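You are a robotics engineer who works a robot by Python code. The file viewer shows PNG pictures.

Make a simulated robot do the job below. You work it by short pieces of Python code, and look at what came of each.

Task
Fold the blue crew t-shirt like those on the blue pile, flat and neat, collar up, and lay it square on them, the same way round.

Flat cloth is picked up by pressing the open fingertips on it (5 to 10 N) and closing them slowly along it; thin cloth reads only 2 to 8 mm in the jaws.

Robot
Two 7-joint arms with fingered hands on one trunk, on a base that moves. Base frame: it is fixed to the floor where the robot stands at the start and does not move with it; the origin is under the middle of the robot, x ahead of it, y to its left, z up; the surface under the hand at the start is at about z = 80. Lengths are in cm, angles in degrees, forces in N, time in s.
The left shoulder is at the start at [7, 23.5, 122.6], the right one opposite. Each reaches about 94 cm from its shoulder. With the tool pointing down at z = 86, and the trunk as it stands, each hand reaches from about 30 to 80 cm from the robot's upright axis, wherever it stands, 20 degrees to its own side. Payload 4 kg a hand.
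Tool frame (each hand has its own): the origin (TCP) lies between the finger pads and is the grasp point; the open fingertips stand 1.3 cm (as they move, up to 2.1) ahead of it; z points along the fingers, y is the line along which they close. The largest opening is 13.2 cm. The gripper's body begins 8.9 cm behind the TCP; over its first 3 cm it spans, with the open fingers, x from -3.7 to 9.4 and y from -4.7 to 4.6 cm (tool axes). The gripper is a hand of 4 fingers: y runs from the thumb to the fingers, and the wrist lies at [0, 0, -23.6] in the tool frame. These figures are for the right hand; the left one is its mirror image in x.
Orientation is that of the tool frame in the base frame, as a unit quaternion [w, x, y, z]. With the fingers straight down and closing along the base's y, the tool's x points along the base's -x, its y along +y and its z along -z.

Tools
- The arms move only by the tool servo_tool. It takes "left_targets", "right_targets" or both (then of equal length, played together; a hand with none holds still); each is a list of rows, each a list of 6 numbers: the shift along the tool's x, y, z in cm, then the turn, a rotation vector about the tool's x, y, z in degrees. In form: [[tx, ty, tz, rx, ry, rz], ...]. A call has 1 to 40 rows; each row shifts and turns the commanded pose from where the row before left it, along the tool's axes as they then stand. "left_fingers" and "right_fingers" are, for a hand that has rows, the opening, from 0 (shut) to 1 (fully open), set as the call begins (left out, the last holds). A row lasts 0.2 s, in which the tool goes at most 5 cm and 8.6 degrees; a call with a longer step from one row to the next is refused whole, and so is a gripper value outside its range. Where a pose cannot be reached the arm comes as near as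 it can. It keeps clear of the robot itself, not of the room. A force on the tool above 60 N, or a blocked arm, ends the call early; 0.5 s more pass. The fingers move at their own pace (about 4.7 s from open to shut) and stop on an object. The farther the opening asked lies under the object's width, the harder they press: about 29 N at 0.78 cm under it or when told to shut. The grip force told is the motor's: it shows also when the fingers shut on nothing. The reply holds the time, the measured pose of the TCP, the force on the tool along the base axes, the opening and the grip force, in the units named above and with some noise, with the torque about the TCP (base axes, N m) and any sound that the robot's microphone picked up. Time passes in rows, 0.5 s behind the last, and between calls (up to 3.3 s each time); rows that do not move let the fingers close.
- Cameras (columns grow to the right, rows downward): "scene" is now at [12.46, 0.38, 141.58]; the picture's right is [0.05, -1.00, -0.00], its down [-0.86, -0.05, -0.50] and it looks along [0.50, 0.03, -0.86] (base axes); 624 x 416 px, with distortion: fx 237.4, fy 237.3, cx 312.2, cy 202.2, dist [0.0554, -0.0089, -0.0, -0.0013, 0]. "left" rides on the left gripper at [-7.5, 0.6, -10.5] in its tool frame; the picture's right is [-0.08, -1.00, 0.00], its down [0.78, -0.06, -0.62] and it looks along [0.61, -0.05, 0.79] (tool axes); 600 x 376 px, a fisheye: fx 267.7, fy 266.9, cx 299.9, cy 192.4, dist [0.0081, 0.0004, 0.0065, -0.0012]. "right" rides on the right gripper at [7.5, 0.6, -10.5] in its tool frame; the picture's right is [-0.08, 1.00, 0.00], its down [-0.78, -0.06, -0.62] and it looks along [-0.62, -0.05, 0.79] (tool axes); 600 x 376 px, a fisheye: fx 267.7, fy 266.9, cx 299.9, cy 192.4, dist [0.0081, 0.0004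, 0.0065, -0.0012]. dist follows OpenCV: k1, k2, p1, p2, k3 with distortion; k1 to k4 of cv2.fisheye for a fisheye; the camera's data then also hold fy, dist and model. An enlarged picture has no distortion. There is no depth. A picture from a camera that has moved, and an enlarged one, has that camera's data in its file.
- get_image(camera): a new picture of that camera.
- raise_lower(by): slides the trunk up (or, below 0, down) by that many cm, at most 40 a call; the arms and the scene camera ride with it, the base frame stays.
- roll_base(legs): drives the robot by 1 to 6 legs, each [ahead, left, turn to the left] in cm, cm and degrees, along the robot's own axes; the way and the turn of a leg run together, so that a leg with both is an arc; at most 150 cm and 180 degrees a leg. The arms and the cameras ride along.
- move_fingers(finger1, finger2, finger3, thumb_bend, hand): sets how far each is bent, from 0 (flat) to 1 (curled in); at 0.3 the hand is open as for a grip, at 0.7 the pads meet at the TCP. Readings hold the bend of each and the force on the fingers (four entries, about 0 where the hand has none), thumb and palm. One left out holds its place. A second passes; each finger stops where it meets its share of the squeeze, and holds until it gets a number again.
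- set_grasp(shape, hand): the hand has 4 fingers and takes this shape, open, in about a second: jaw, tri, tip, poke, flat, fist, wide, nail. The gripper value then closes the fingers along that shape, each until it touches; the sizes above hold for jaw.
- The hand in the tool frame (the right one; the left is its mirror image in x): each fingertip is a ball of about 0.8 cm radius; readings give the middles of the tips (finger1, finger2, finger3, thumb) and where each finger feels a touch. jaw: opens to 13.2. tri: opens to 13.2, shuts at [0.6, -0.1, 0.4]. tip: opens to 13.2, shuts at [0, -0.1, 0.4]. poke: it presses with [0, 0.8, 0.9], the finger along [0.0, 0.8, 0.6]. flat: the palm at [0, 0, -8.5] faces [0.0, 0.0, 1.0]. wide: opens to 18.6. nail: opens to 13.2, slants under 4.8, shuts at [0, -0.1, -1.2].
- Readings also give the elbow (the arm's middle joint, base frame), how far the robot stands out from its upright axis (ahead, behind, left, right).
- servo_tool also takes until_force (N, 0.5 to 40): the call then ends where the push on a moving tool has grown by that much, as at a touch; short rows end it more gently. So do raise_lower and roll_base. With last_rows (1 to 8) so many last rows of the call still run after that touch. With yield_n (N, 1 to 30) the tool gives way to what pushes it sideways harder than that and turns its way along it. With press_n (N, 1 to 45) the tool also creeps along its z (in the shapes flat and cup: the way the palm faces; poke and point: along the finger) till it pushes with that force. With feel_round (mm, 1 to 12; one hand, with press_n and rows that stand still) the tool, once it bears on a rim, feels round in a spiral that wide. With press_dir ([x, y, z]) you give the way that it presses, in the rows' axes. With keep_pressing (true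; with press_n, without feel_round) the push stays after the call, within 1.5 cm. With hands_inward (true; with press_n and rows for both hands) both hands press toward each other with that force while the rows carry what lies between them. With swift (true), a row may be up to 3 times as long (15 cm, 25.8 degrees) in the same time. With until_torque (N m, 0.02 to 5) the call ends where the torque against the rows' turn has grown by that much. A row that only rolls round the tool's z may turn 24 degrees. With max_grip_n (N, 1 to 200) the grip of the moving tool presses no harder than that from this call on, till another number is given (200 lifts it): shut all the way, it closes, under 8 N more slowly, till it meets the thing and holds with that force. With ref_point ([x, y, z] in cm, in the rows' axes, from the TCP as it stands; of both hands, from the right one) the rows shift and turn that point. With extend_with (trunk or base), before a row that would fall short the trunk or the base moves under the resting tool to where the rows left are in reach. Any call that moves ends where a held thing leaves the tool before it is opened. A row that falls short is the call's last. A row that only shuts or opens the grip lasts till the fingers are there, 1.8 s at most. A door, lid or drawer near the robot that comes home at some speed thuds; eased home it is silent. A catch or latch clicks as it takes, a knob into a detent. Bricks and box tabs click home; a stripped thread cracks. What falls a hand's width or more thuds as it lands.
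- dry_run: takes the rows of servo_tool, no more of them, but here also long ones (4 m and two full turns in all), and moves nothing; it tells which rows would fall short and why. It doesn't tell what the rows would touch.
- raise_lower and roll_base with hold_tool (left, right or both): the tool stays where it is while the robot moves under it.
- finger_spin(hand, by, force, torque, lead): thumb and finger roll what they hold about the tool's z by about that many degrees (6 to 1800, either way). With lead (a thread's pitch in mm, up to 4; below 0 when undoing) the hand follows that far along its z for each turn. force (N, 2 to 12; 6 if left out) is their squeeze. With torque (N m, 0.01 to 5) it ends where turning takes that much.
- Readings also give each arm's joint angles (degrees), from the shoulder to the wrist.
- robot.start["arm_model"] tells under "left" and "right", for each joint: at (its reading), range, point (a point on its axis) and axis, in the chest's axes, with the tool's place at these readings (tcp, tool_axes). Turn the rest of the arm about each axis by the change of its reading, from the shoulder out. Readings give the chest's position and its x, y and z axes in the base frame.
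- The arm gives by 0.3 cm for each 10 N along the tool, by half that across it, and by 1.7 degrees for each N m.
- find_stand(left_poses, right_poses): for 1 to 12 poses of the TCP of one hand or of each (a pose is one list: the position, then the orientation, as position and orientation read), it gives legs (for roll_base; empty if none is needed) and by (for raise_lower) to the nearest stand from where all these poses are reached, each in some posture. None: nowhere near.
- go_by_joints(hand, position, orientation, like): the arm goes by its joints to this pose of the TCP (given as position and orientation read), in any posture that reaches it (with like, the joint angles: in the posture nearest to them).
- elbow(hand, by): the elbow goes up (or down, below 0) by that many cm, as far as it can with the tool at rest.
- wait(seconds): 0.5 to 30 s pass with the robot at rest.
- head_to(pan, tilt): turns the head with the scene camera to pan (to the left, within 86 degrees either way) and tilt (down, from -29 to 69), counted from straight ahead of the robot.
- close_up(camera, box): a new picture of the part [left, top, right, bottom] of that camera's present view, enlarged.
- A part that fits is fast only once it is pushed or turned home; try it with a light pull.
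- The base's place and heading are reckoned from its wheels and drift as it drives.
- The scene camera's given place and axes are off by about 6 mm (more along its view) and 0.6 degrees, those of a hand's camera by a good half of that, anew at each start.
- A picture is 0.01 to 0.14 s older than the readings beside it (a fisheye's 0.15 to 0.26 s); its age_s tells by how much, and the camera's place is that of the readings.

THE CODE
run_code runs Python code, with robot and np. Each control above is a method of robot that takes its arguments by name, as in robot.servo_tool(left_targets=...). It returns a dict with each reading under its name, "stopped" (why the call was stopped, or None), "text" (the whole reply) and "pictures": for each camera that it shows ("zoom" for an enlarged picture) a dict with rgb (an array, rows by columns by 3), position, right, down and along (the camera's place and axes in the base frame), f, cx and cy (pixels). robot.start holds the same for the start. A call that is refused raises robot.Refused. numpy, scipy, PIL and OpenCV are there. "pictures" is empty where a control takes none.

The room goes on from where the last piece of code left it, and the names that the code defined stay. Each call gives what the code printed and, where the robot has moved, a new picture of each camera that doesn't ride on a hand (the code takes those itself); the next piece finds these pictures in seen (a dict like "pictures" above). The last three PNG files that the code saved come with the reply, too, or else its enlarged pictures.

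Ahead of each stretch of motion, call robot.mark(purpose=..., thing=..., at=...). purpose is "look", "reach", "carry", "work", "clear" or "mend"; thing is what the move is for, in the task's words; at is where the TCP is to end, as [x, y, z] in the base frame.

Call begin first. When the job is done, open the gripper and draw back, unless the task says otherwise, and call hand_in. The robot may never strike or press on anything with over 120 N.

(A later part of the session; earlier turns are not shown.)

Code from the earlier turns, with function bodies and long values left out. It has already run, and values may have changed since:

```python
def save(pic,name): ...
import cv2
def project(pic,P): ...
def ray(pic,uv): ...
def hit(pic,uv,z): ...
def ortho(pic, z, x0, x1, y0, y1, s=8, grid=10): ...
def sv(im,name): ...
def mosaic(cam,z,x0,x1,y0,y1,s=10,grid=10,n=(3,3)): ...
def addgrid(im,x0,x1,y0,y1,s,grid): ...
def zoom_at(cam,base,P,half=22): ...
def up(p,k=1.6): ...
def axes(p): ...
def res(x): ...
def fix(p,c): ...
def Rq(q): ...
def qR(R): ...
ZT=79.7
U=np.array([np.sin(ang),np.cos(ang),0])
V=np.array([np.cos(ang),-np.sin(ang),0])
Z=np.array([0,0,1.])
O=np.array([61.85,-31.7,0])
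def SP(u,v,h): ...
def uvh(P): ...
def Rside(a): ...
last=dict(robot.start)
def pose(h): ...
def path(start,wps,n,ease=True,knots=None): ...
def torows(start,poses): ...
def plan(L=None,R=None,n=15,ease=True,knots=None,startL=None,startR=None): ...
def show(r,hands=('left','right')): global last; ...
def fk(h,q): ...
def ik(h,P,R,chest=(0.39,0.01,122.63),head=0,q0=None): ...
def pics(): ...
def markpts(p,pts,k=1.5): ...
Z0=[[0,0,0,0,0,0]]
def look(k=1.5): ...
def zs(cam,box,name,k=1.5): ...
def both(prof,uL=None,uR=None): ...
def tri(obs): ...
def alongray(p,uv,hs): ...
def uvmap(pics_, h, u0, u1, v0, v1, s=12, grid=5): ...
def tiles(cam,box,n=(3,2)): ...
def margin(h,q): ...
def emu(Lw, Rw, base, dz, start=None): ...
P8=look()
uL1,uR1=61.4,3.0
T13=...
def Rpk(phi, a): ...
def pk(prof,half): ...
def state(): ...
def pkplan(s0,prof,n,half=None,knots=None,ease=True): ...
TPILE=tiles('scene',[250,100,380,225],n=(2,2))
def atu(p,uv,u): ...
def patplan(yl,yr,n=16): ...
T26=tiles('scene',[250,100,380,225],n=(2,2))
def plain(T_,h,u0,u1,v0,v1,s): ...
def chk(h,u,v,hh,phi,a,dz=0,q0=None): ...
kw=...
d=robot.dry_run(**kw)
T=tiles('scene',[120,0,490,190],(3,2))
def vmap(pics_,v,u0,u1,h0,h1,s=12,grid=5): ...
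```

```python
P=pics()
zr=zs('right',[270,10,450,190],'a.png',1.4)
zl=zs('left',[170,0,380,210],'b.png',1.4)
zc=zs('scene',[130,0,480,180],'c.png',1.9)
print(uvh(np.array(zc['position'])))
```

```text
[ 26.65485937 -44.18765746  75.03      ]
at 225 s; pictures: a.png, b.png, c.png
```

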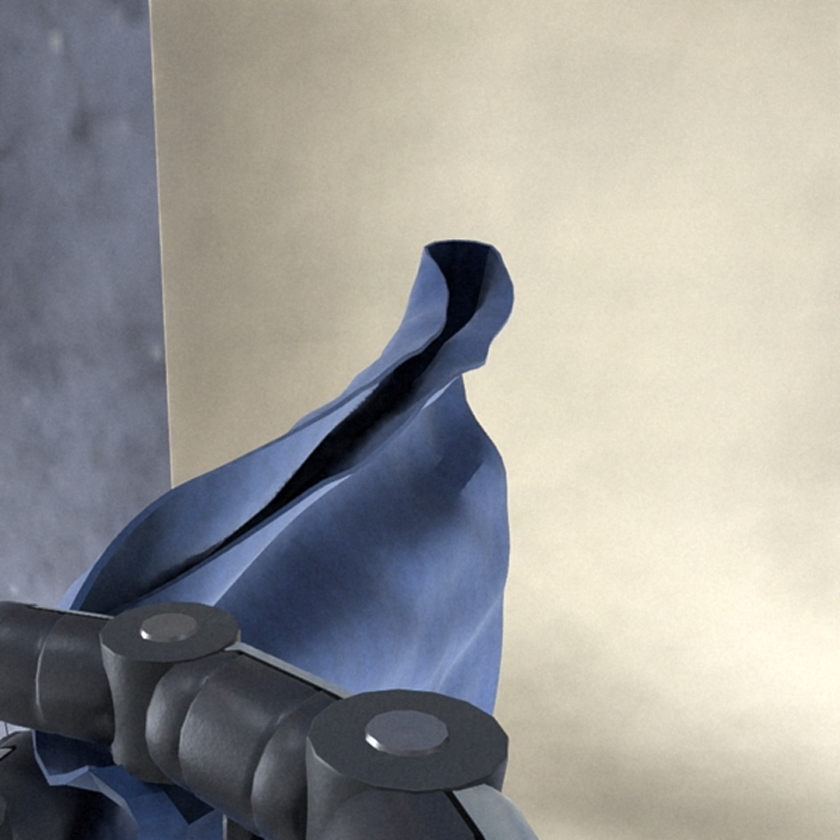

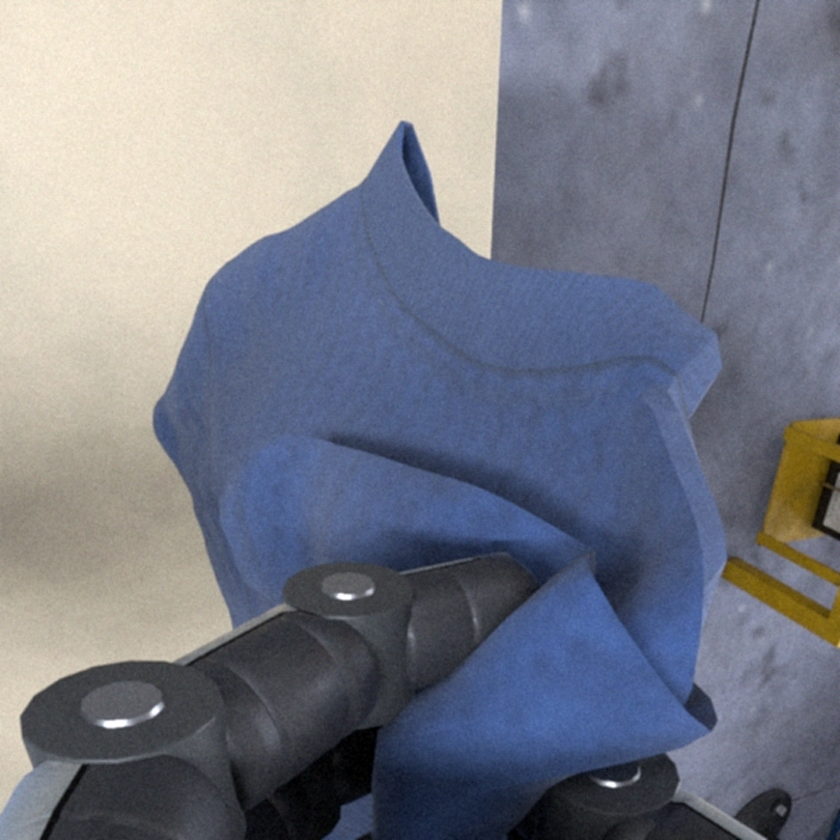

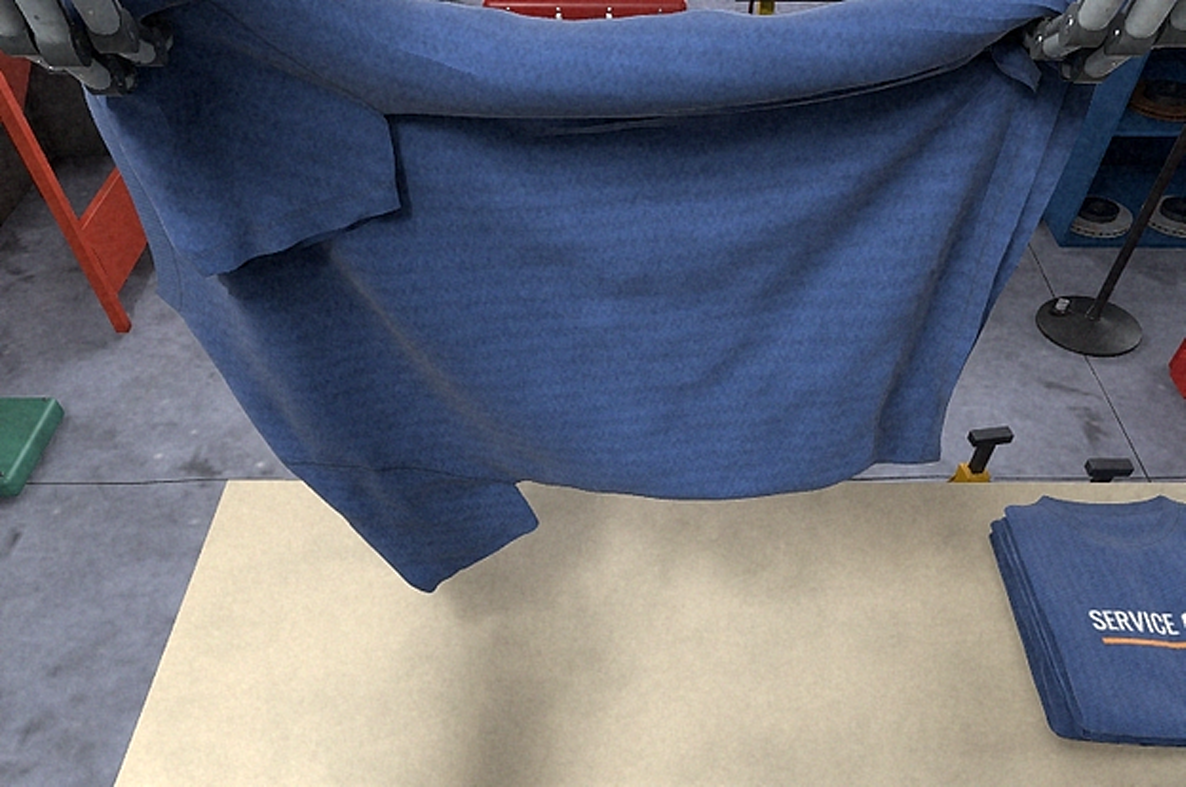

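```python
for nm,obs in [('hem',[(zr,np.array([470,243])/1.4),(zc,np.array([940,460])/1.9)]),('collar',[(zl,np.array([405,122])/1.4),(zc,np.array([157,292])/1.9)]),('sleeve2',[(zl,np.array([155,415])/1.4),(zc,np.array([428,592])/1.9)]),('sh2',[(zl,np.array([205,290])/1.4),(zc,np.array([290,465])/1.9)]),('sleeve1',[(zl,np.array([235,480])/1.4),(zc,np.array([200,275])/1.9)])]:
    X,e=tri(obs); print(nm,uvh(X).round(1),e)
r=robot.dry_run(**plan(L=[(SP(56,26,51),Rpk(0,30))],R=[(SP(-2,26,51),Rpk(0,30))],n=10)); print(r['text'].split('\n')[0])
print(uL1,uR1)
```

```text
hem [-2.7 16.  25.1] [0.31, 0.31]
collar [61.7 17.4 39.8] [0.16, 0.16]
sleeve2 [46.6 13.7  9.6] [0.26, 0.26]
sh2 [55.7 14.4 25.8] [0.01, 0.01]
sleeve1 [54.3 10.4 45. ] [0.16, 0.16]
every row is in reach
61.4 3.0
at 225 s; pictures: scene
```

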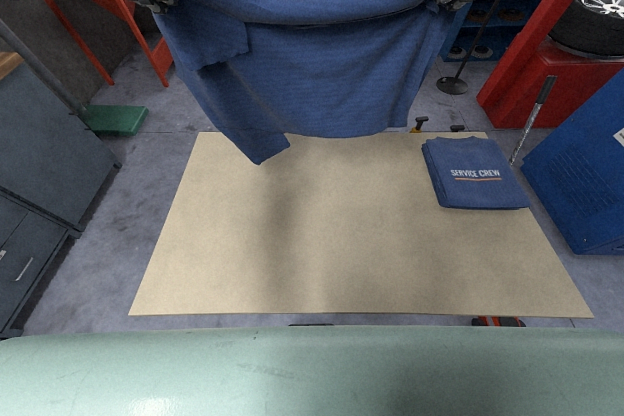

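```python
robot.mark(purpose='mend',thing='blue t-shirt: lay it out face up',at=list(np.round(SP(56,-24,3),1)))
kw=plan(L=[(SP(55.2,22,56),Rpk(0,29)),(SP(56,28,51),Rpk(0,30))],R=[(SP(-0.7,22,56),Rpk(0,29)),(SP(-1.1,28.5,51),Rpk(0,30))],n=12)
d=robot.dry_run(**kw); print(d['text'].split('\n')[0]); assert d['text'].startswith('every row')
r=show(robot.servo_tool(**kw))
P=look()
zc=zs('scene',[150,0,470,180],'c.png',1.9)
```

```text
left hand would fall short: row 11 (row 11: joint 3 at its end (1 is at the shoulder); short by 1.3 cm and 0.0 degrees; another posture of the arm reaches the last pose; with extend_with the robot looks for a place from which the rows are in reach)
Traceback (most recent call last):
  File "code89", line 3, in <module>
    d=robot.dry_run(**kw); print(d['text'].split('\n')[0]); assert d['text'].startswith('every row')
                                                                   ~~~~~~~~~~~~~~~~~~~~^^^^^^^^^^^^^
AssertionError
at 225 s; pictures: scene
```

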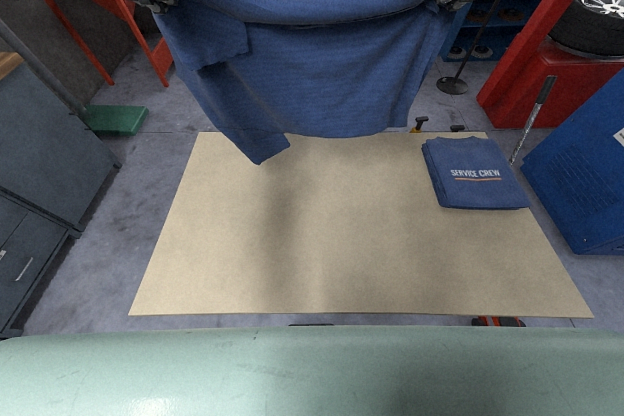

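```python
def lay(prof,uL,uR): # (vL,vR,h,a)
    return dict(L=[(SP(uL,a_,h),Rpk(0,t)) for a_,b_,h,t in prof],R=[(SP(uR,b_,h),Rpk(0,t)) for a_,b_,h,t in prof])
prof=[(21,21,56,33),(26.5,27.5,50.5,36),(22,23.5,45,33),(12,14,35,28),(0,3,24,25),(-11,-7,14,24),(-19,-14.5,7,22),(-23.5,-19,3,20)]
W=lay(prof,55.8,-1.2)
d=robot.dry_run(left_targets=torows(pose('left'),W['L']),right_targets=torows(pose('right'),W['R'])); print(d['text'])
```

```text
every row is in reach
left fingertips at the last pose, as now bent (base frame): [[43.4, 28.3, 82.3], [42.0, 26.2, 81.5], [43.4, 23.7, 82.6], [43.7, 26.0, 82.7]]
right fingertips at the last pose, as now bent (base frame): [[43.7, -33.6, 83.3], [42.5, -31.1, 81.7], [43.7, -29.0, 82.7], [44.1, -31.3, 83.0]]
at 225 s; pictures: scene
```

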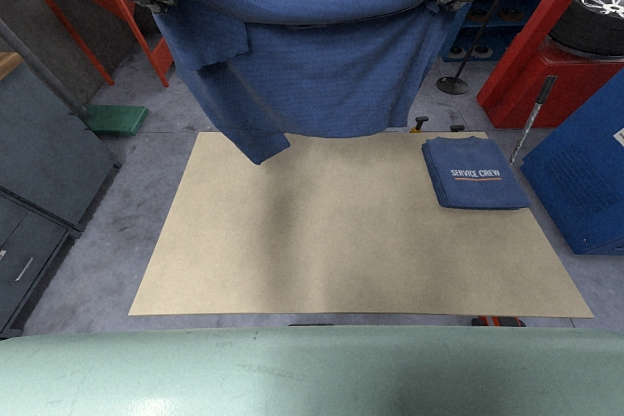

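```python
kw=plan(L=[(SP(55.1,21,56),Rpk(0,33)),(SP(55.8,26.5,50.5),Rpk(0,36))],R=[(SP(-0.7,21.5,56),Rpk(0,33)),(SP(-1.2,27.5,50.5),Rpk(0,36))],n=12)
d=robot.dry_run(**kw); print(d['text'].split('\n')[0]); assert d['text'].startswith('every row')
r=show(robot.servo_tool(**kw))
P=look()
zc=zs('scene',[150,0,470,180],'c.png',1.9)
```

```text
every row is in reach
t 227.4 stopped None
left pos [93.37, 21.39, 130.11] uvh [55.7 26.6 50.4] F [-0.9, -3.1, -1.1] w 0.0 grip 29.1 ff [0.0, 0.0, 0.0, 0.0, 0.0, 0.0] q [121.3, 20.7, -125.9, 48.4, -57.2, 20.3, -54.9]
right pos [89.24, -35.29, 130.17] uvh [-1.1 27.6 50.5] F [0.3, 3.4, -0.6] w 0.16 grip 28.2 ff [0.1, 0.0, 0.1, 0.0, 0.0, 0.1] q [120.1, 18.2, -125.8, 44.4, -57.9, 20.9, -55.5]
at 228 s; pictures: scene, a.png, c.png
```

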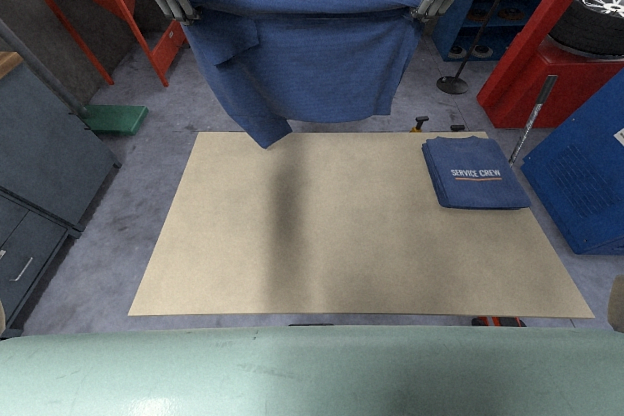

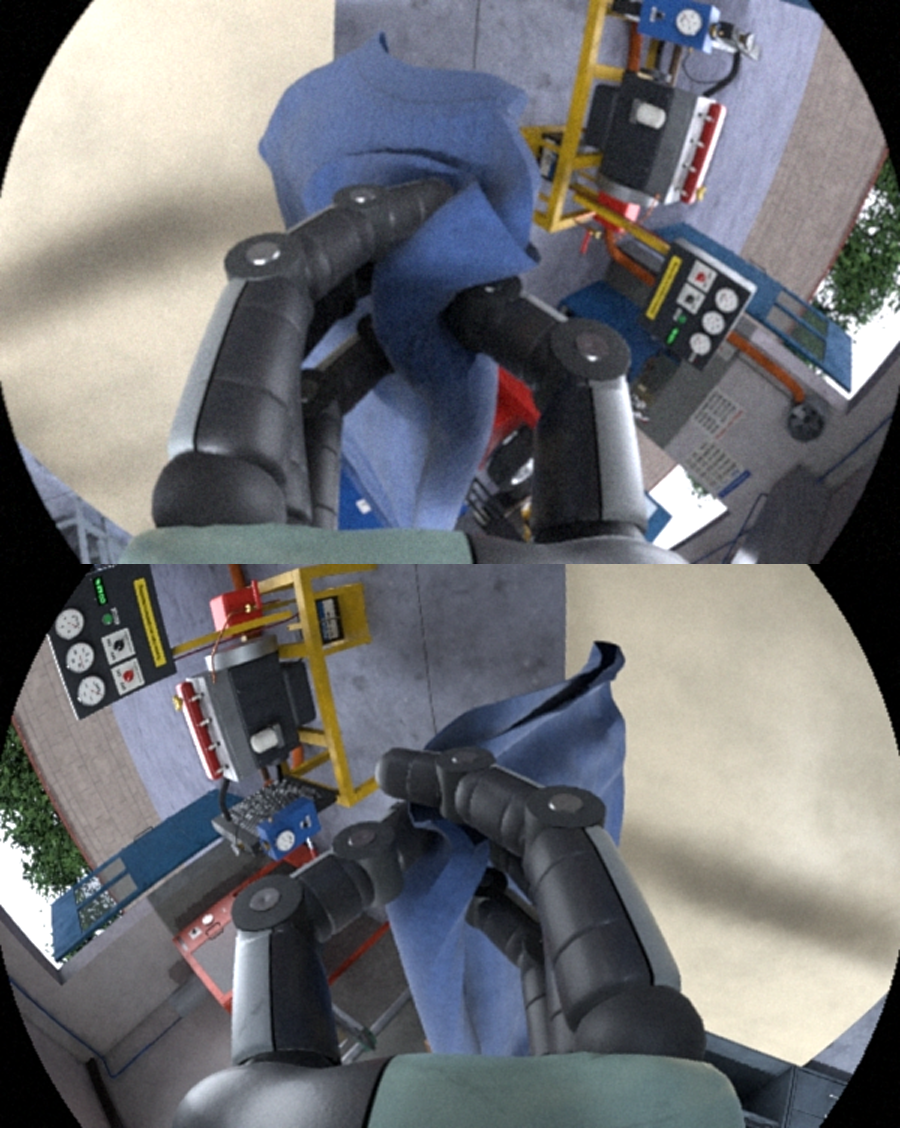

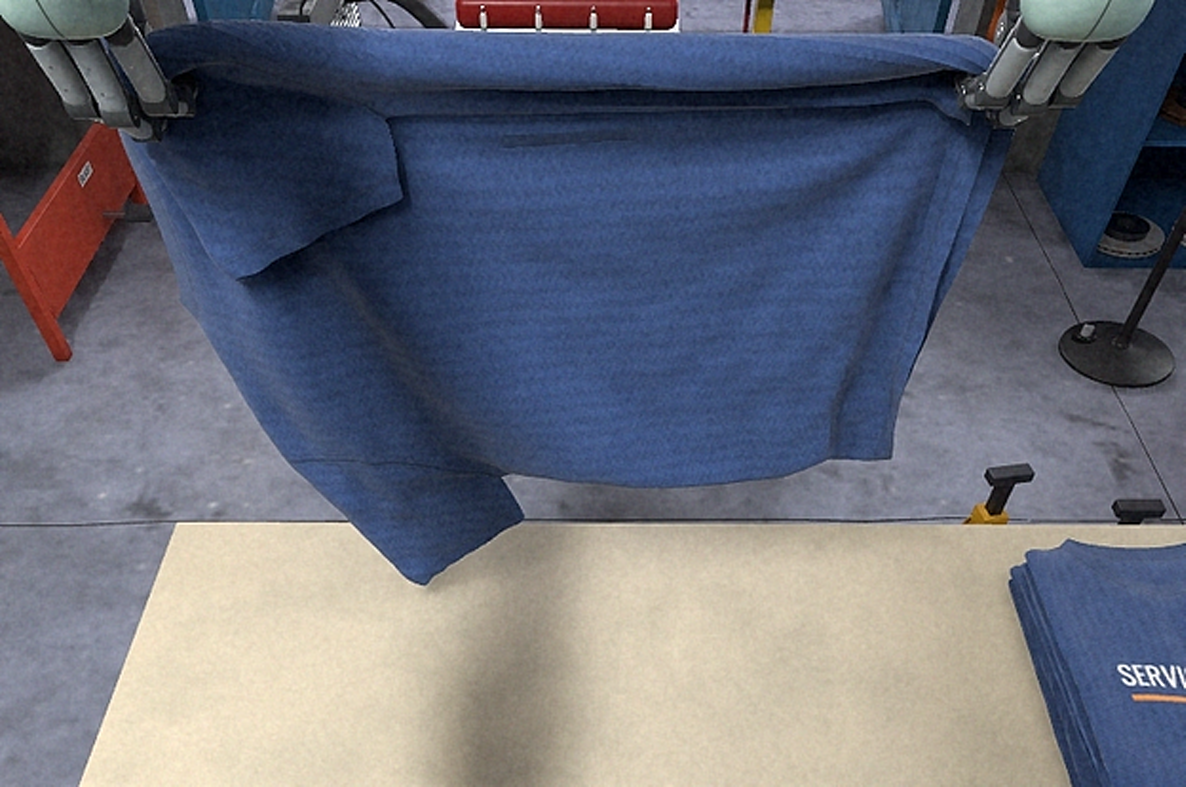

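```python
prof=[(22,23.5,45.5,33),(12,14,35.5,28),(0,3,24,25),(-11,-7.2,13.8,24),(-19,-14.7,6.8,22),(-23.5,-19,3,20)]
kw=plan(**lay(prof,55.5,-0.9),n=30)
d=robot.dry_run(**kw); print(d['text'].split('\n')[0]); assert d['text'].startswith('every row')
r=show(robot.servo_tool(**kw))
P=look()
T=tiles('scene',[160,120,430,310],(3,2))
sv(uvmap(T,1,-12,72,-32,38,11),'b.png')
```

```text
every row is in reach
t 234.9 stopped None
left pos [43.57, 25.9, 82.62] uvh [ 55.7 -23.4   2.9] F [0.1, -3.5, 0.9] w 0.0 grip 28.8 ff [0.0, 0.1, 0.0, 0.1, 0.0, 0.0] q [66.6, 70.0, -124.5, 128.8, -20.3, -51.1, -62.7]
right pos [42.76, -30.87, 82.67] uvh [ -0.9 -19.1   3. ] F [0.1, 3.7, -0.2] w 0.11 grip 29.2 ff [0.0, 0.0, 0.0, 0.0, 0.0, 0.0] q [71.5, 63.4, -123.4, 124.6, -30.5, -47.9, -50.9]
at 235 s; pictures: scene, a.png, b.png
```

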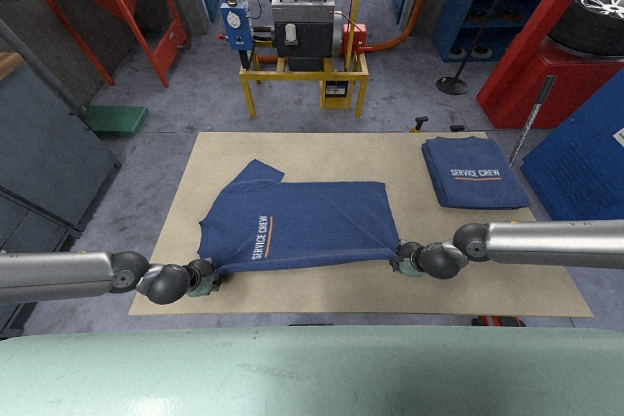

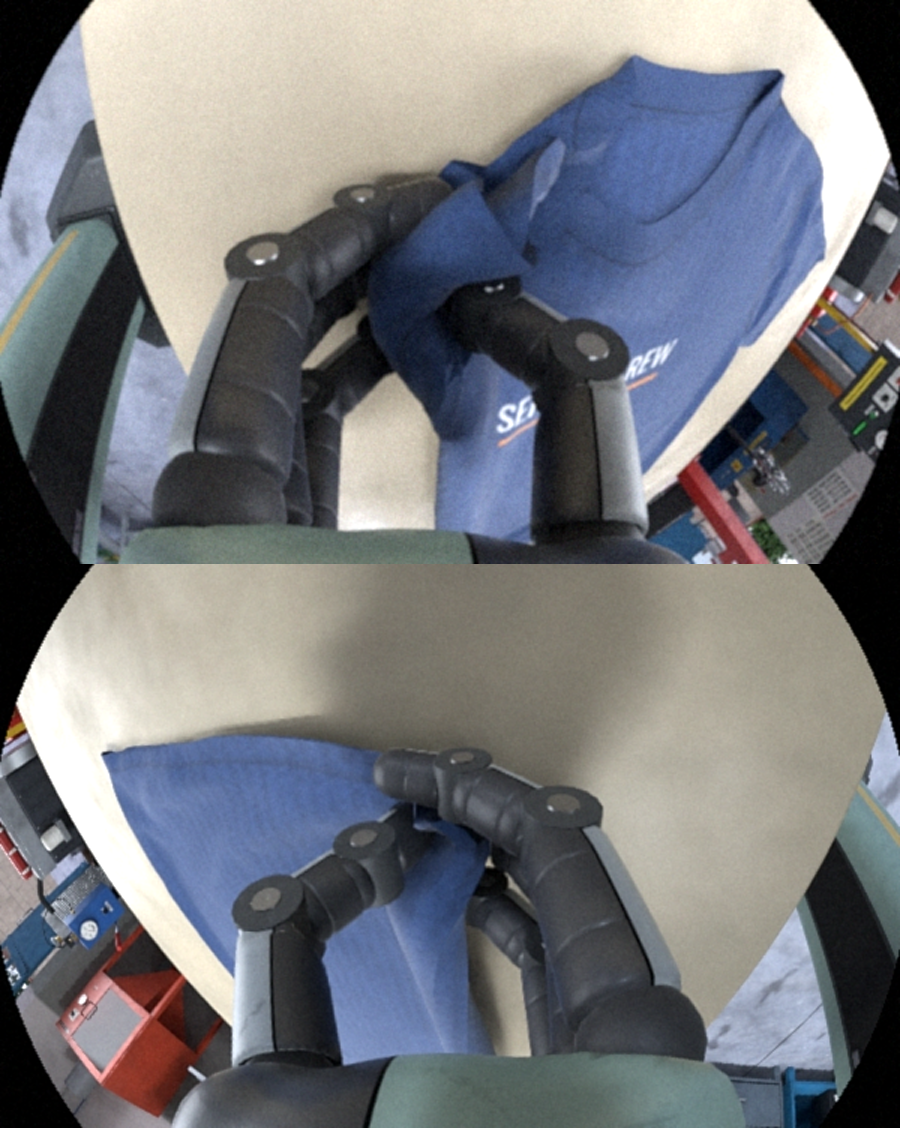

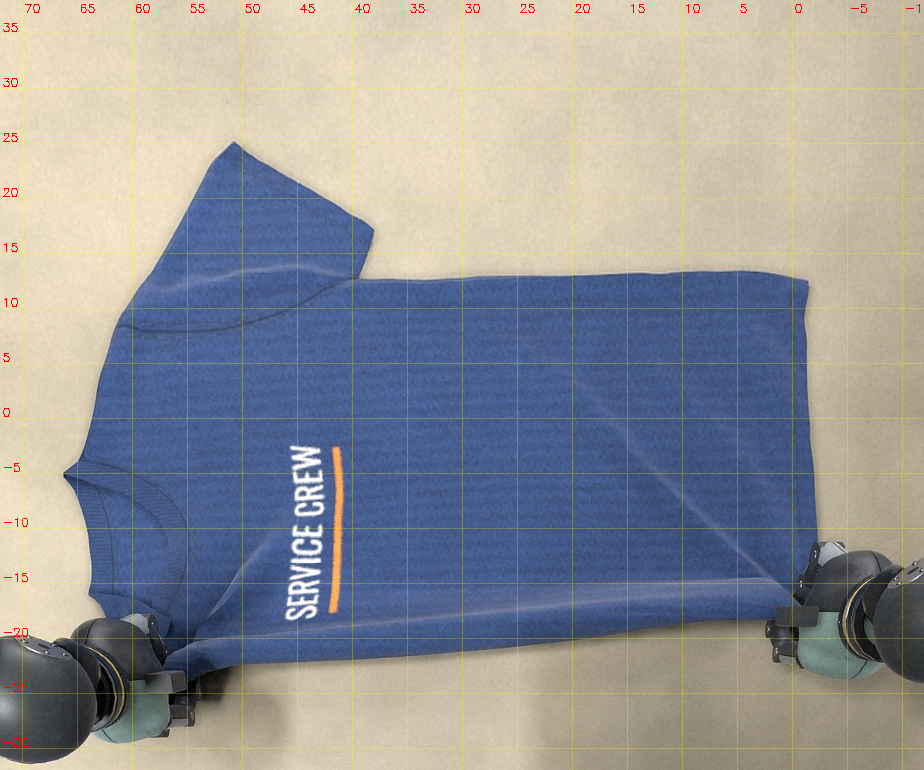

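```python
import linecache
ks=sorted([k for k in linecache.cache if k.startswith('code')],key=lambda s:int(s[4:]))
Tnow=T
print(P8.keys())
a=uvmap(T13,1.0,-8,78,-30,20,s=13)
sv(a,'a.png')
try:
    sv(uvmap([P8['scene']],0.8,-8,78,-34,32,s=11),'b.png')
except Exception as ex:
    print(ex); sv(np.hstack([uvmap([P8['left']],0.8,35,78,-30,28,s=12),uvmap([P8['right']],0.8,-8,35,-30,28,s=12)]),'b.png')
sv(np.hstack([uvmap(TPILE,4.6,-55,-12,-6,44,s=13),uvmap(T26,7,-55,-12,-6,44,s=13)]),'c.png')
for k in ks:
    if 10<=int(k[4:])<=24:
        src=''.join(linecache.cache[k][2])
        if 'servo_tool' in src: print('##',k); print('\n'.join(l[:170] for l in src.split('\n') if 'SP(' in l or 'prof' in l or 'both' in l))
```

```text
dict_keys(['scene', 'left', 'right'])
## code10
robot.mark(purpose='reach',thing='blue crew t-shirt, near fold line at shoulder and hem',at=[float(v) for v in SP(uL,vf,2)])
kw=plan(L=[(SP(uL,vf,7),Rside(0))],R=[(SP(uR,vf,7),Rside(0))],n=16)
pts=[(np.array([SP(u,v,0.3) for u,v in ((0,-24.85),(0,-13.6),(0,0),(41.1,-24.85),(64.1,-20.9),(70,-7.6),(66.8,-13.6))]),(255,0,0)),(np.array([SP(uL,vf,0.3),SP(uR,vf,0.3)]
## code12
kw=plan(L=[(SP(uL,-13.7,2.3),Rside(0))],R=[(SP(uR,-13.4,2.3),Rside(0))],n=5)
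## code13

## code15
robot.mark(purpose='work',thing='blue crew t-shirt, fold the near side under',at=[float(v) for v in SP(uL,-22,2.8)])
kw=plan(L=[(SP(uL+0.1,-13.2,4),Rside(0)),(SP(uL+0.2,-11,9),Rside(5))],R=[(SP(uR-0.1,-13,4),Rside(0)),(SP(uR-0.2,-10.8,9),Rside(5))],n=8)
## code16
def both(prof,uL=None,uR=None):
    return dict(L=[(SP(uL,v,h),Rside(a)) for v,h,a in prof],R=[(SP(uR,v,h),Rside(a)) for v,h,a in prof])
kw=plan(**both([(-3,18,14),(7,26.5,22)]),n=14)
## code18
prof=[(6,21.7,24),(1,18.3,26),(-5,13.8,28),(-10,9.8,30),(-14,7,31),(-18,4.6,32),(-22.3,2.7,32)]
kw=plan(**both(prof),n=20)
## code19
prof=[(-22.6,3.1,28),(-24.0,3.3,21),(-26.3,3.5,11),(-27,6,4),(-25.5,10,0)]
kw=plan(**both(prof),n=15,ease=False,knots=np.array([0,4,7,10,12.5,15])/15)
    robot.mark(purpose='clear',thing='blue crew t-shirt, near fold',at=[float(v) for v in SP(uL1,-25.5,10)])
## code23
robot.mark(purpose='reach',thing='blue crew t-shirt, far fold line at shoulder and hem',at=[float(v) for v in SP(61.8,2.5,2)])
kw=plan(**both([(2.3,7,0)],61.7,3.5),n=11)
at 235 s; pictures: a.png, b.png, c.png
```

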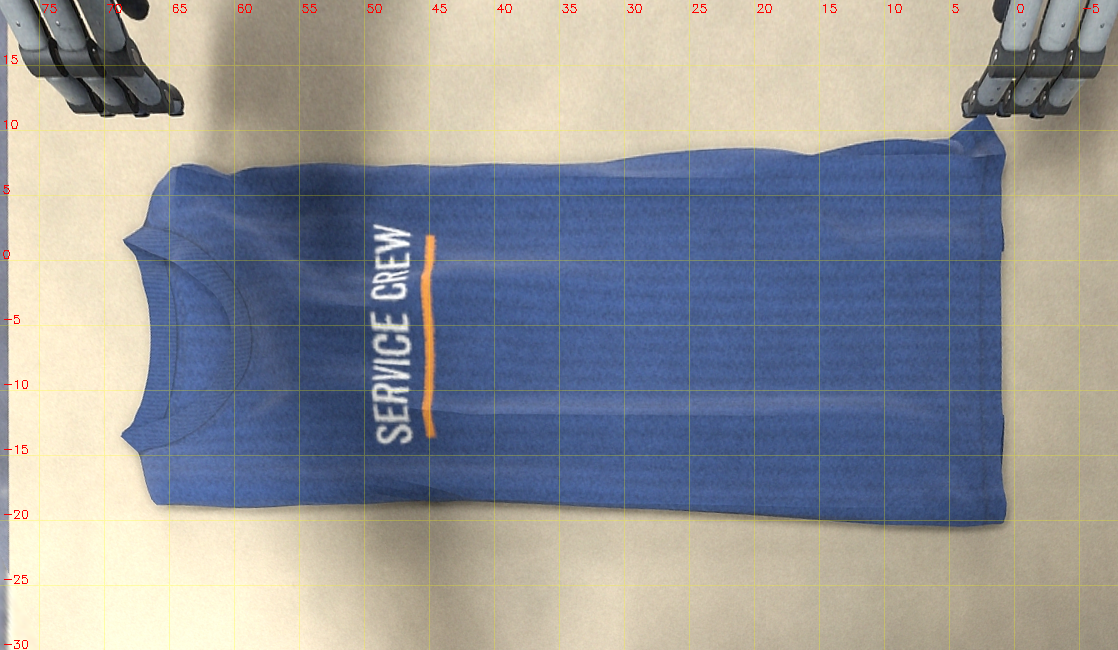

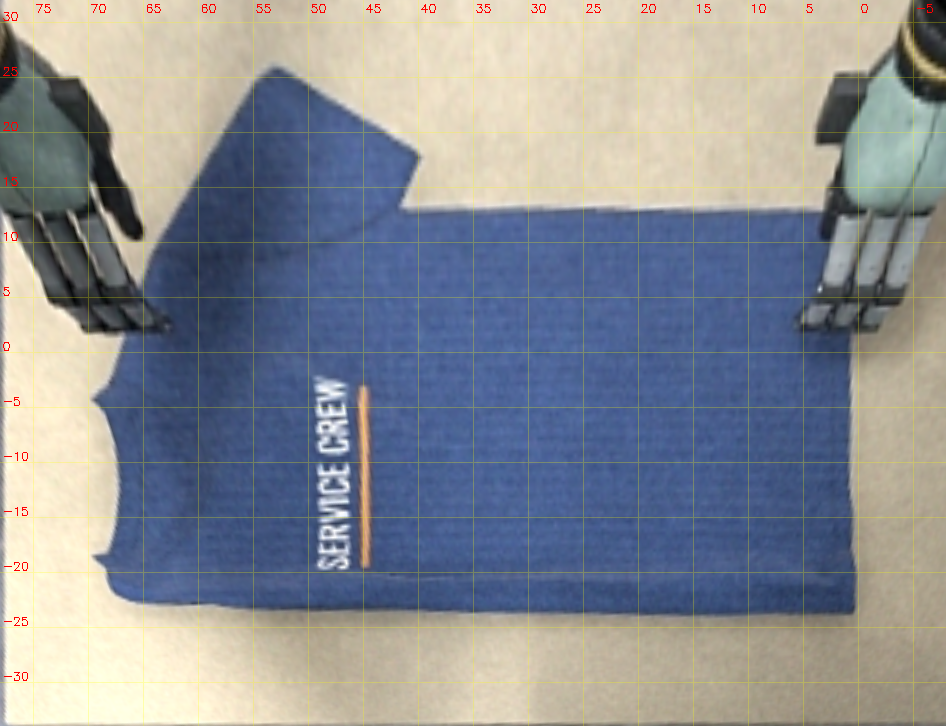

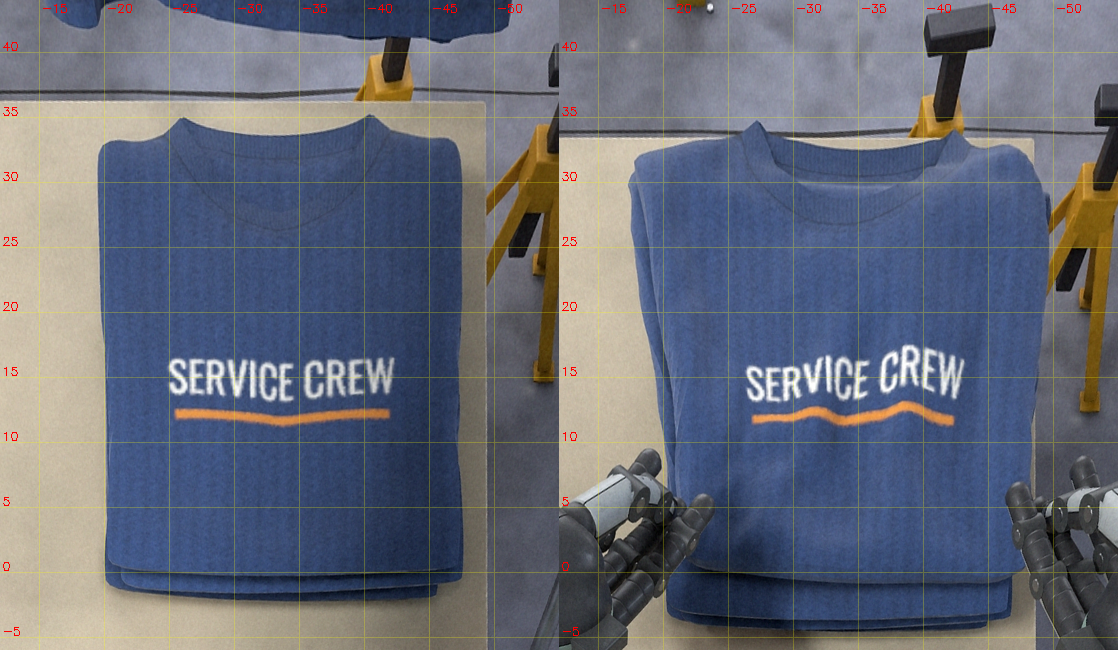

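```python
CH=np.array(last['chest position']); print(CH)
for dz in (0,-7,-12):
  print('dz',dz)
  for v,hh,a in [(1,2.3,-1),(6,30,0),(8,53,15),(8,53,5),(-10,37,8),(-23,27,0),(-23,22,-4),(-12,13,-12),(3,2.7,-22),(6,2.7,-22),(9,3.2,-5)]:
    print((v,hh,a),chk('left',58.5,v,hh,0,a,dz=dz),chk('right',1.8,v+1.5,hh,0,a,dz=dz))
```

```text
[ 7.6500e+00 -8.0000e-02  1.3537e+02]
dz 0
(1, 2.3, -1) (array([  75.,   35., -107.,   63.,  -63.,    1.,  -61.]), 0.0) (array([  76.,   27., -108.,   61.,  -63.,    1.,  -54.]), 0.0)
(6, 30, 0) (array([ 115.,   31., -131.,   72.,  -71.,   28.,  -52.]), 0.0) (array([ 114.,   24., -130.,   71.,  -69.,   30.,  -45.]), 0.0)
(8, 53, 15) (array([ 140.,   29., -136.,   73.,  -74.,   37.,  -53.]), 0.0) (array([ 139.,   22., -134.,   71.,  -72.,   39.,  -46.]), 0.0)
(8, 53, 5) (array([ 134.,   15., -146.,   52.,  -83.,   55.,  -70.]), 0.06) (array([ 132.,    8., -146.,   49.,  -82.,   59.,  -64.]), 0.02)
(-10, 37, 8) (array([ 138.,   57., -127.,  121.,  -77.,   16.,  -32.]), 0.0) (array([ 135.,   47., -124.,  121.,  -72.,   18.,  -21.]), 0.0)
(-23, 27, 0) (array([ 126.,   71., -125.,  141.,  -81.,    7.,  -23.]), 0.0) (array([ 123.,   55., -124.,  141.,  -72.,    8.,   -8.]), 0.0)
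(-23, 22, -4) (array([ 114.,   68., -124.,  135.,  -77.,    2.,  -26.]), 0.0) (array([ 113.,   53., -124.,  135.,  -71.,    3.,  -12.]), 0.0)
(-12, 13, -12) (array([  97.,   47., -124.,   98.,  -69.,   10.,  -41.]), 0.0) (array([  97.,   38., -123.,   98.,  -67.,   12.,  -32.]), 0.0)
(3, 2.7, -22) (array([  75.,    8., -146.,   23.,  -62.,   51.,  -63.]), 2.0) (array([  76.,    3., -146.,   23.,  -60.,   52.,  -56.]), 2.27)
(6, 2.7, -22) (array([  75.,    8., -146.,   21.,  -58.,   50.,  -60.]), 3.32) (array([  76.,    3., -146.,   21.,  -56.,   51.,  -53.]), 3.61)
(9, 3.2, -5) (array([  75.,    8., -146.,   19.,  -50.,   47.,  -56.]), 0.17) (array([  75.,    2., -146.,   18.,  -50.,   46.,  -50.]), 0.53)
dz -7
(1, 2.3, -1) (array([  86.,   38., -114.,   73.,  -65.,    5.,  -54.]), 0.0) (array([  87.,   30., -115.,   72.,  -65.,    6.,  -47.]), 0.0)
(6, 30, 0) (array([ 124.,   28., -137.,   71.,  -72.,   37.,  -53.]), 0.0) (array([ 123.,   20., -135.,   69.,  -71.,   40.,  -46.]), 0.0)
(8, 53, 15) (array([ 145.,   19., -146.,   62.,  -75.,   52.,  -60.]), 0.0) (array([ 144.,   13., -145.,   60.,  -72.,   54.,  -52.]), 0.0)
(8, 53, 5) (array([ 141.,   16., -146.,   53.,  -83.,   56.,  -70.]), 1.98) (array([ 138.,    8., -146.,   49.,  -83.,   60.,  -65.]), 1.8)
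(-10, 37, 8) (array([ 149.,   53., -131.,  117.,  -79.,   27.,  -34.]), 0.0) (array([ 145.,   44., -126.,  117.,  -74.,   28.,  -23.]), 0.0)
(-23, 27, 0) (array([-14., 128.,  18., 142., -60.,  23., -22.]), 0.0) (array([ 137.,   55., -123.,  141.,  -75.,   21.,   -8.]), 0.0)
(-23, 22, -4) (array([ 132.,   67., -129.,  138.,  -81.,   14.,  -24.]), 0.0) (array([ 127.,   54., -124.,  138.,  -73.,   16.,  -10.]), 0.0)
(-12, 13, -12) (array([ 110.,   48., -129.,  104.,  -72.,   17.,  -39.]), 0.0) (array([ 108.,   39., -127.,  103.,  -69.,   19.,  -29.]), 0.0)
(3, 2.7, -22) (array([  83.,    9., -146.,   27.,  -72.,   53.,  -69.]), 1.16) (array([  83.,    3., -146.,   27.,  -70.,   55.,  -61.]), 1.41)
(6, 2.7, -22) (array([  83.,    8., -146.,   25.,  -68.,   53.,  -66.]), 2.48) (array([  83.,    3., -146.,   26.,  -65.,   54.,  -59.]), 2.74)
(9, 3.2, -5) (array([  85.,   14., -134.,   32.,  -64.,   36.,  -64.]), 0.01) (array([  85.,    6., -140.,   31.,  -59.,   42.,  -54.]), 0.01)
dz -12
(1, 2.3, -1) (array([  94.,   40., -118.,   79.,  -67.,    9.,  -50.]), 0.0) (array([  94.,   31., -118.,   77.,  -66.,   10.,  -43.]), 0.0)
(6, 30, 0) (array([ 129.,   24., -142.,   68.,  -73.,   45.,  -56.]), 0.0) (array([ 128.,   17., -140.,   67.,  -71.,   47.,  -48.]), 0.0)
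(8, 53, 15) (array([ 145.,   15., -146.,   50.,  -83.,   55.,  -71.]), 0.7) (array([ 142.,    7., -146.,   46.,  -83.,   59.,  -66.]), 0.55)
(8, 53, 5) (array([ 145.,   15., -146.,   52.,  -83.,   56.,  -70.]), 3.47) (array([ 143.,    8., -146.,   48.,  -83.,   61.,  -66.]), 3.26)
(-10, 37, 8) (array([ 156.,   48., -134.,  113.,  -81.,   34.,  -37.]), 0.0) (array([ 152.,   41., -129.,  113.,  -76.,   35.,  -26.]), 0.0)
(-23, 27, 0) (array([ -6., 130.,  19., 140., -62.,  32., -23.]), 0.0) (array([ 145.,   54., -122.,  140.,  -77.,   31.,   -9.]), 0.0)
(-23, 22, -4) (array([-17., 130.,  20., 139., -61.,  26., -23.]), 0.0) (array([ 136.,   53., -124.,  138.,  -75.,   25.,  -10.]), 0.0)
(-12, 13, -12) (array([ 119.,   47., -132.,  106.,  -73.,   23.,  -38.]), 0.0) (array([ 117.,   39., -129.,  106.,  -70.,   25.,  -28.]), 0.0)
(3, 2.7, -22) (array([  88.,    9., -146.,   29.,  -79.,   55.,  -73.]), 0.81) (array([  88.,    4., -146.,   30.,  -76.,   56.,  -65.]), 1.04)
(6, 2.7, -22) (array([  88.,    9., -146.,   28.,  -74.,   54.,  -71.]), 2.13) (array([  88.,    4., -146.,   28.,  -72.,   56.,  -62.]), 2.37)
(9, 3.2, -5) (array([  92.,   18., -131.,   40.,  -68.,   33.,  -64.]), 0.0) (array([  91.,   10., -134.,   37.,  -66.,   38.,  -57.]), 0.0)
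at 235 s; pictures: none, as the robot has not moved
```

```python
prof=[(-23.8,-19.4,3.2,17),(-25.0,-20.6,3.4,12),(-26.3,-22,3.8,5),(-26,-21.8,8,1),(-22,-18,13,0)]
kw=plan(**lay(prof,55.5,-0.8),n=15,ease=False,knots=np.array([0,4,7,10,12.5,15])/15)
d=robot.dry_run(**kw); print(d['text'].split('\n')[0]); assert d['text'].startswith('every row')
robot.mark(purpose='clear',thing='blue t-shirt, near corners',at=list(np.round(SP(55.5,-22,13),1)))
r=show(robot.servo_tool(left_fingers=0.46,right_fingers=0.46,**kw))
robot.mark(purpose='reach',thing='blue t-shirt, far fold line at shoulder and hem',at=list(np.round(SP(58.5,0.9,2.3),1)))
kw=plan(L=[(SP(57.5,-8,13.5),Rpk(0,0)),(SP(58.6,0.9,7.5),Rpk(0,-1))],R=[(SP(0.8,-6,13.5),Rpk(0,0)),(SP(1.6,2.6,7.5),Rpk(0,-1))],n=11)
r=show(robot.servo_tool(**kw))
P=look()
T=tiles('scene',[160,120,430,310],(3,2))
sv(uvmap(T,0.8,-12,72,-32,32,13),'b.png')
TL=tiles('left',[120,0,480,260],(2,2)); TR=tiles('right',[120,0,480,260],(2,2))
sv(np.hstack([uvmap(TL,0.8,48,72,-14,18,22),uvmap(TR,0.8,-10,14,-14,18,22)]),'c.png')
```

```text
every row is in reach
t 238.6 stopped None
left pos [45.06, 25.6, 92.67] uvh [ 55.5 -21.9  13. ] F [-0.3, -0.3, -0.3] w 6.1 grip 0.0 ff [0.0, 0.0, 0.1, 0.0, 0.0, 0.1] q [88.1, 63.3, -113.1, 130.0, -71.4, -16.2, -26.0]
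right pos [43.95, -30.94, 92.68] uvh [ -0.9 -17.9  13. ] F [0.1, 0.2, -0.4] w 6.08 grip 0.0 ff [0.0, 0.0, 0.0, 0.0, 0.0, 0.1] q [89.0, 58.8, -112.1, 123.7, -70.6, -12.6, -26.8]
t 241.2 stopped None
left pos [68.06, 26.51, 87.05] uvh [58.5  0.9  7.3] F [-0.5, -0.5, -0.1] w 6.1 grip 0.1 ff [0.1, 0.0, 0.0, 0.0, 0.0, 0.1] q [83.4, 38.7, -112.0, 73.1, -64.4, 2.9, -54.8]
right pos [64.58, -30.32, 87.22] uvh [1.6 2.6 7.5] F [-0.2, 0.3, 0.1] w 6.08 grip 0.1 ff [0.1, 0.0, 0.0, 0.0, 0.0, 0.0] q [83.8, 31.1, -112.2, 71.4, -64.7, 3.0, -47.7]
at 241 s; pictures: scene, a.png, b.png, c.png
```

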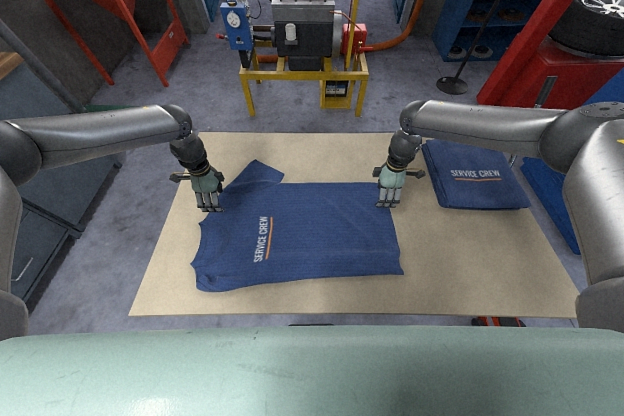

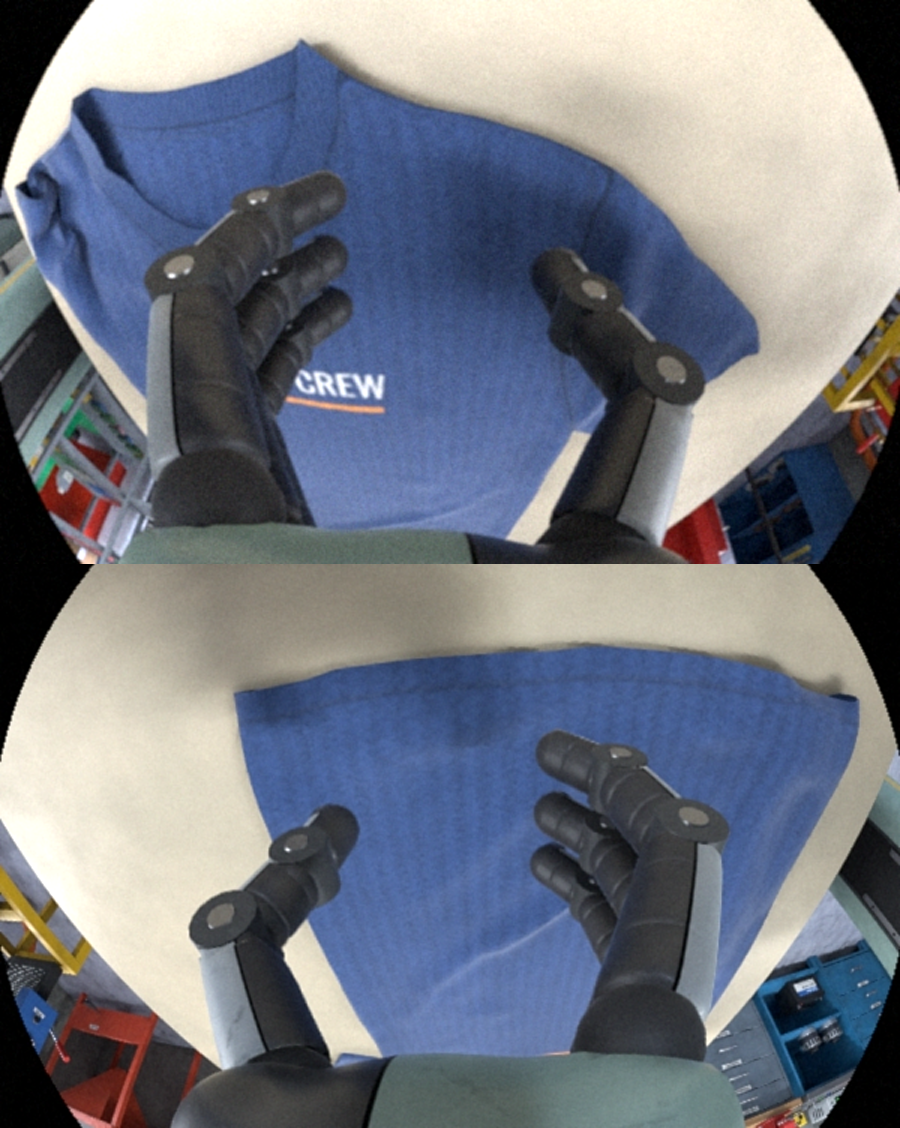

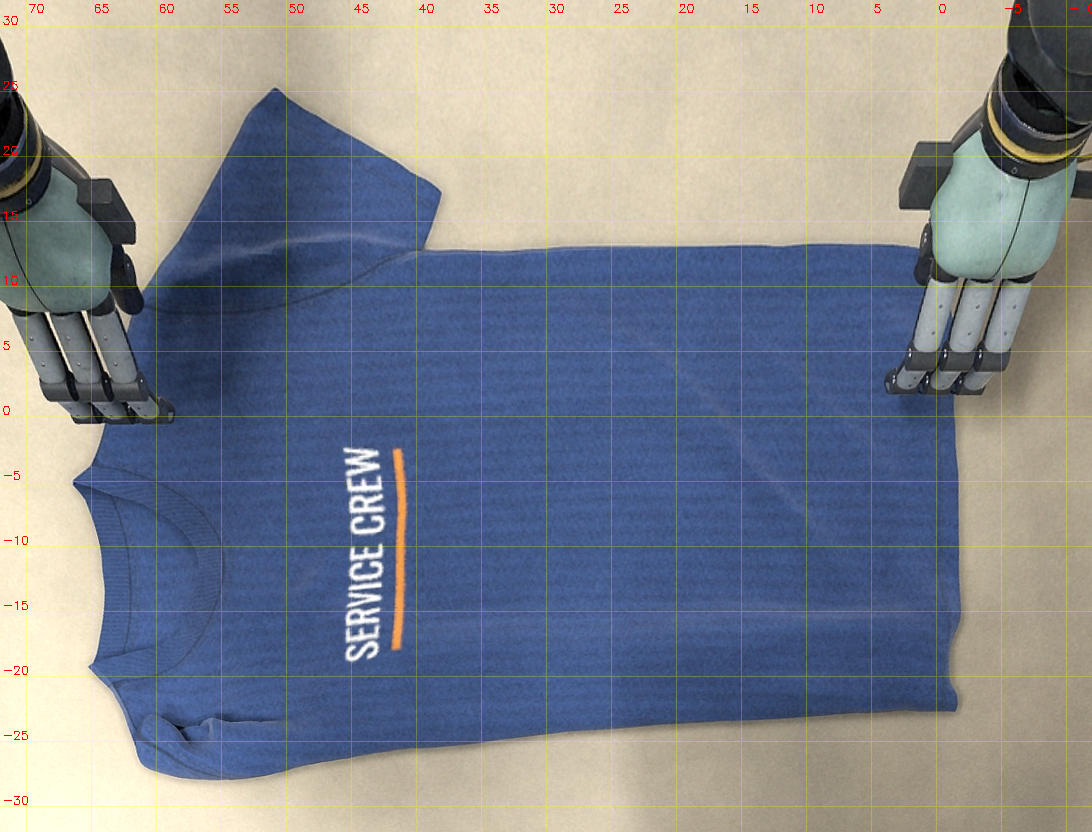

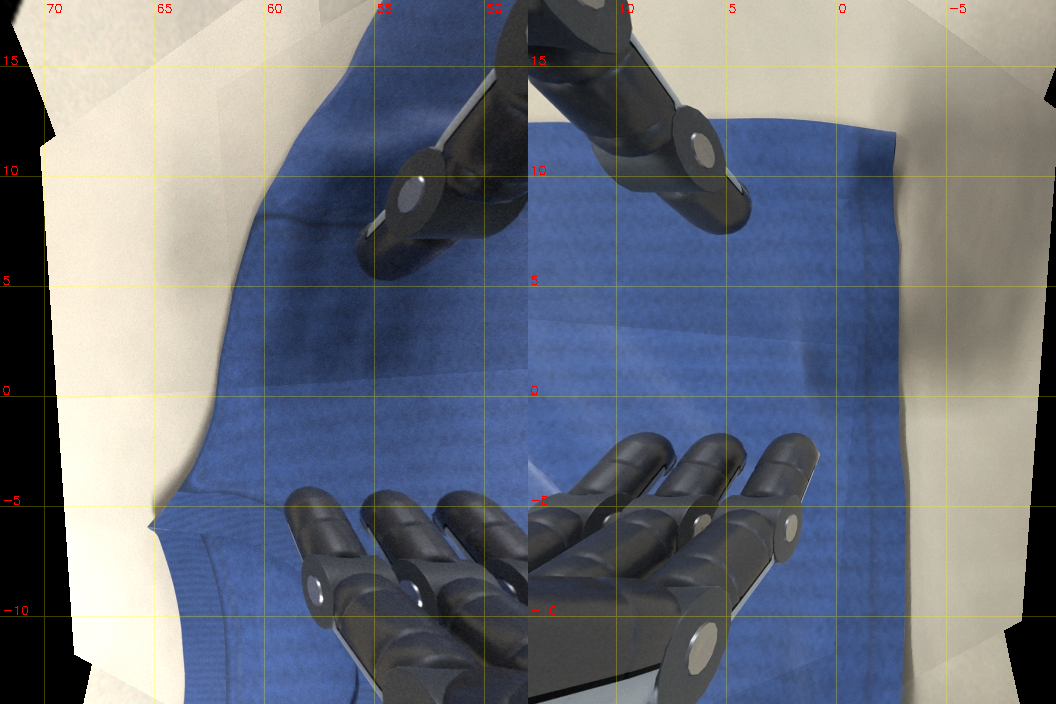

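```python
uL2,uR2=57.7,0.0
kw=plan(L=[(SP(uL2,0.6,2.3),Rpk(0,-1))],R=[(SP(uR2,2.3,2.2),Rpk(0,-1))],n=5)
r=show(robot.servo_tool(**kw))
r=show(robot.servo_tool(left_targets=Z0*5,right_targets=Z0*5,press_n=8))
if r['left_ft_force'][2]>5 and r['right_ft_force'][2]>5:
    r=show(robot.servo_tool(left_targets=Z0*14,right_targets=Z0*14,left_fingers=0,right_fingers=0,press_n=8))
P=look()
```

```text
t 242.6 stopped None
left pos [67.66, 25.7, 82.05] uvh [57.7  0.6  2.3] F [0.1, -0.6, -0.1] w 6.1 grip 0.0 ff [0.1, 0.0, 0.0, 0.0, 0.0, 0.0] q [77.9, 35.7, -112.4, 68.1, -59.4, 1.9, -55.6]
right pos [64.17, -31.91, 82.02] uvh [0.  2.3 2.3] F [0.0, 0.0, 0.3] w 6.08 grip 0.1 ff [0.0, 0.1, 0.1, 0.0, 0.0, 0.0] q [78.4, 29.5, -113.9, 64.6, -59.6, 3.1, -51.7]
t 244.1 stopped None
left pos [67.66, 25.7, 81.8] uvh [57.7  0.6  2.1] F [-0.4, -0.1, 8.9] w 6.1 grip 0.0 ff [0.1, 0.1, 0.1, 0.1, 0.1, 0.1] q [77.4, 35.3, -112.5, 67.1, -58.9, 2.0, -56.0]
right pos [64.19, -31.92, 81.55] uvh [-0.   2.4  1.8] F [0.0, -0.6, 9.5] w 6.05 grip 0.0 ff [0.0, 0.0, 0.1, 0.1, 0.0, 0.0] q [77.7, 28.9, -114.0, 63.2, -59.1, 3.3, -52.2]
t 250.4 stopped None
left pos [67.71, 25.59, 81.93] uvh [57.6  0.6  2.2] F [0.2, 0.1, 8.9] w 0.0 grip 28.5 ff [0.0, 0.0, 0.0, 0.0, 0.0, 0.0] q [77.5, 35.3, -112.3, 67.3, -59.2, 2.0, -56.0]
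right pos [64.34, -31.9, 81.59] uvh [0.  2.5 1.9] F [1.3, 0.5, 9.4] w 0.0 grip 28.8 ff [0.0, 0.0, 0.0, 0.0, 0.1, 0.0] q [77.8, 28.9, -113.9, 63.1, -59.0, 3.4, -52.4]
at 251 s; pictures: scene, a.png
```

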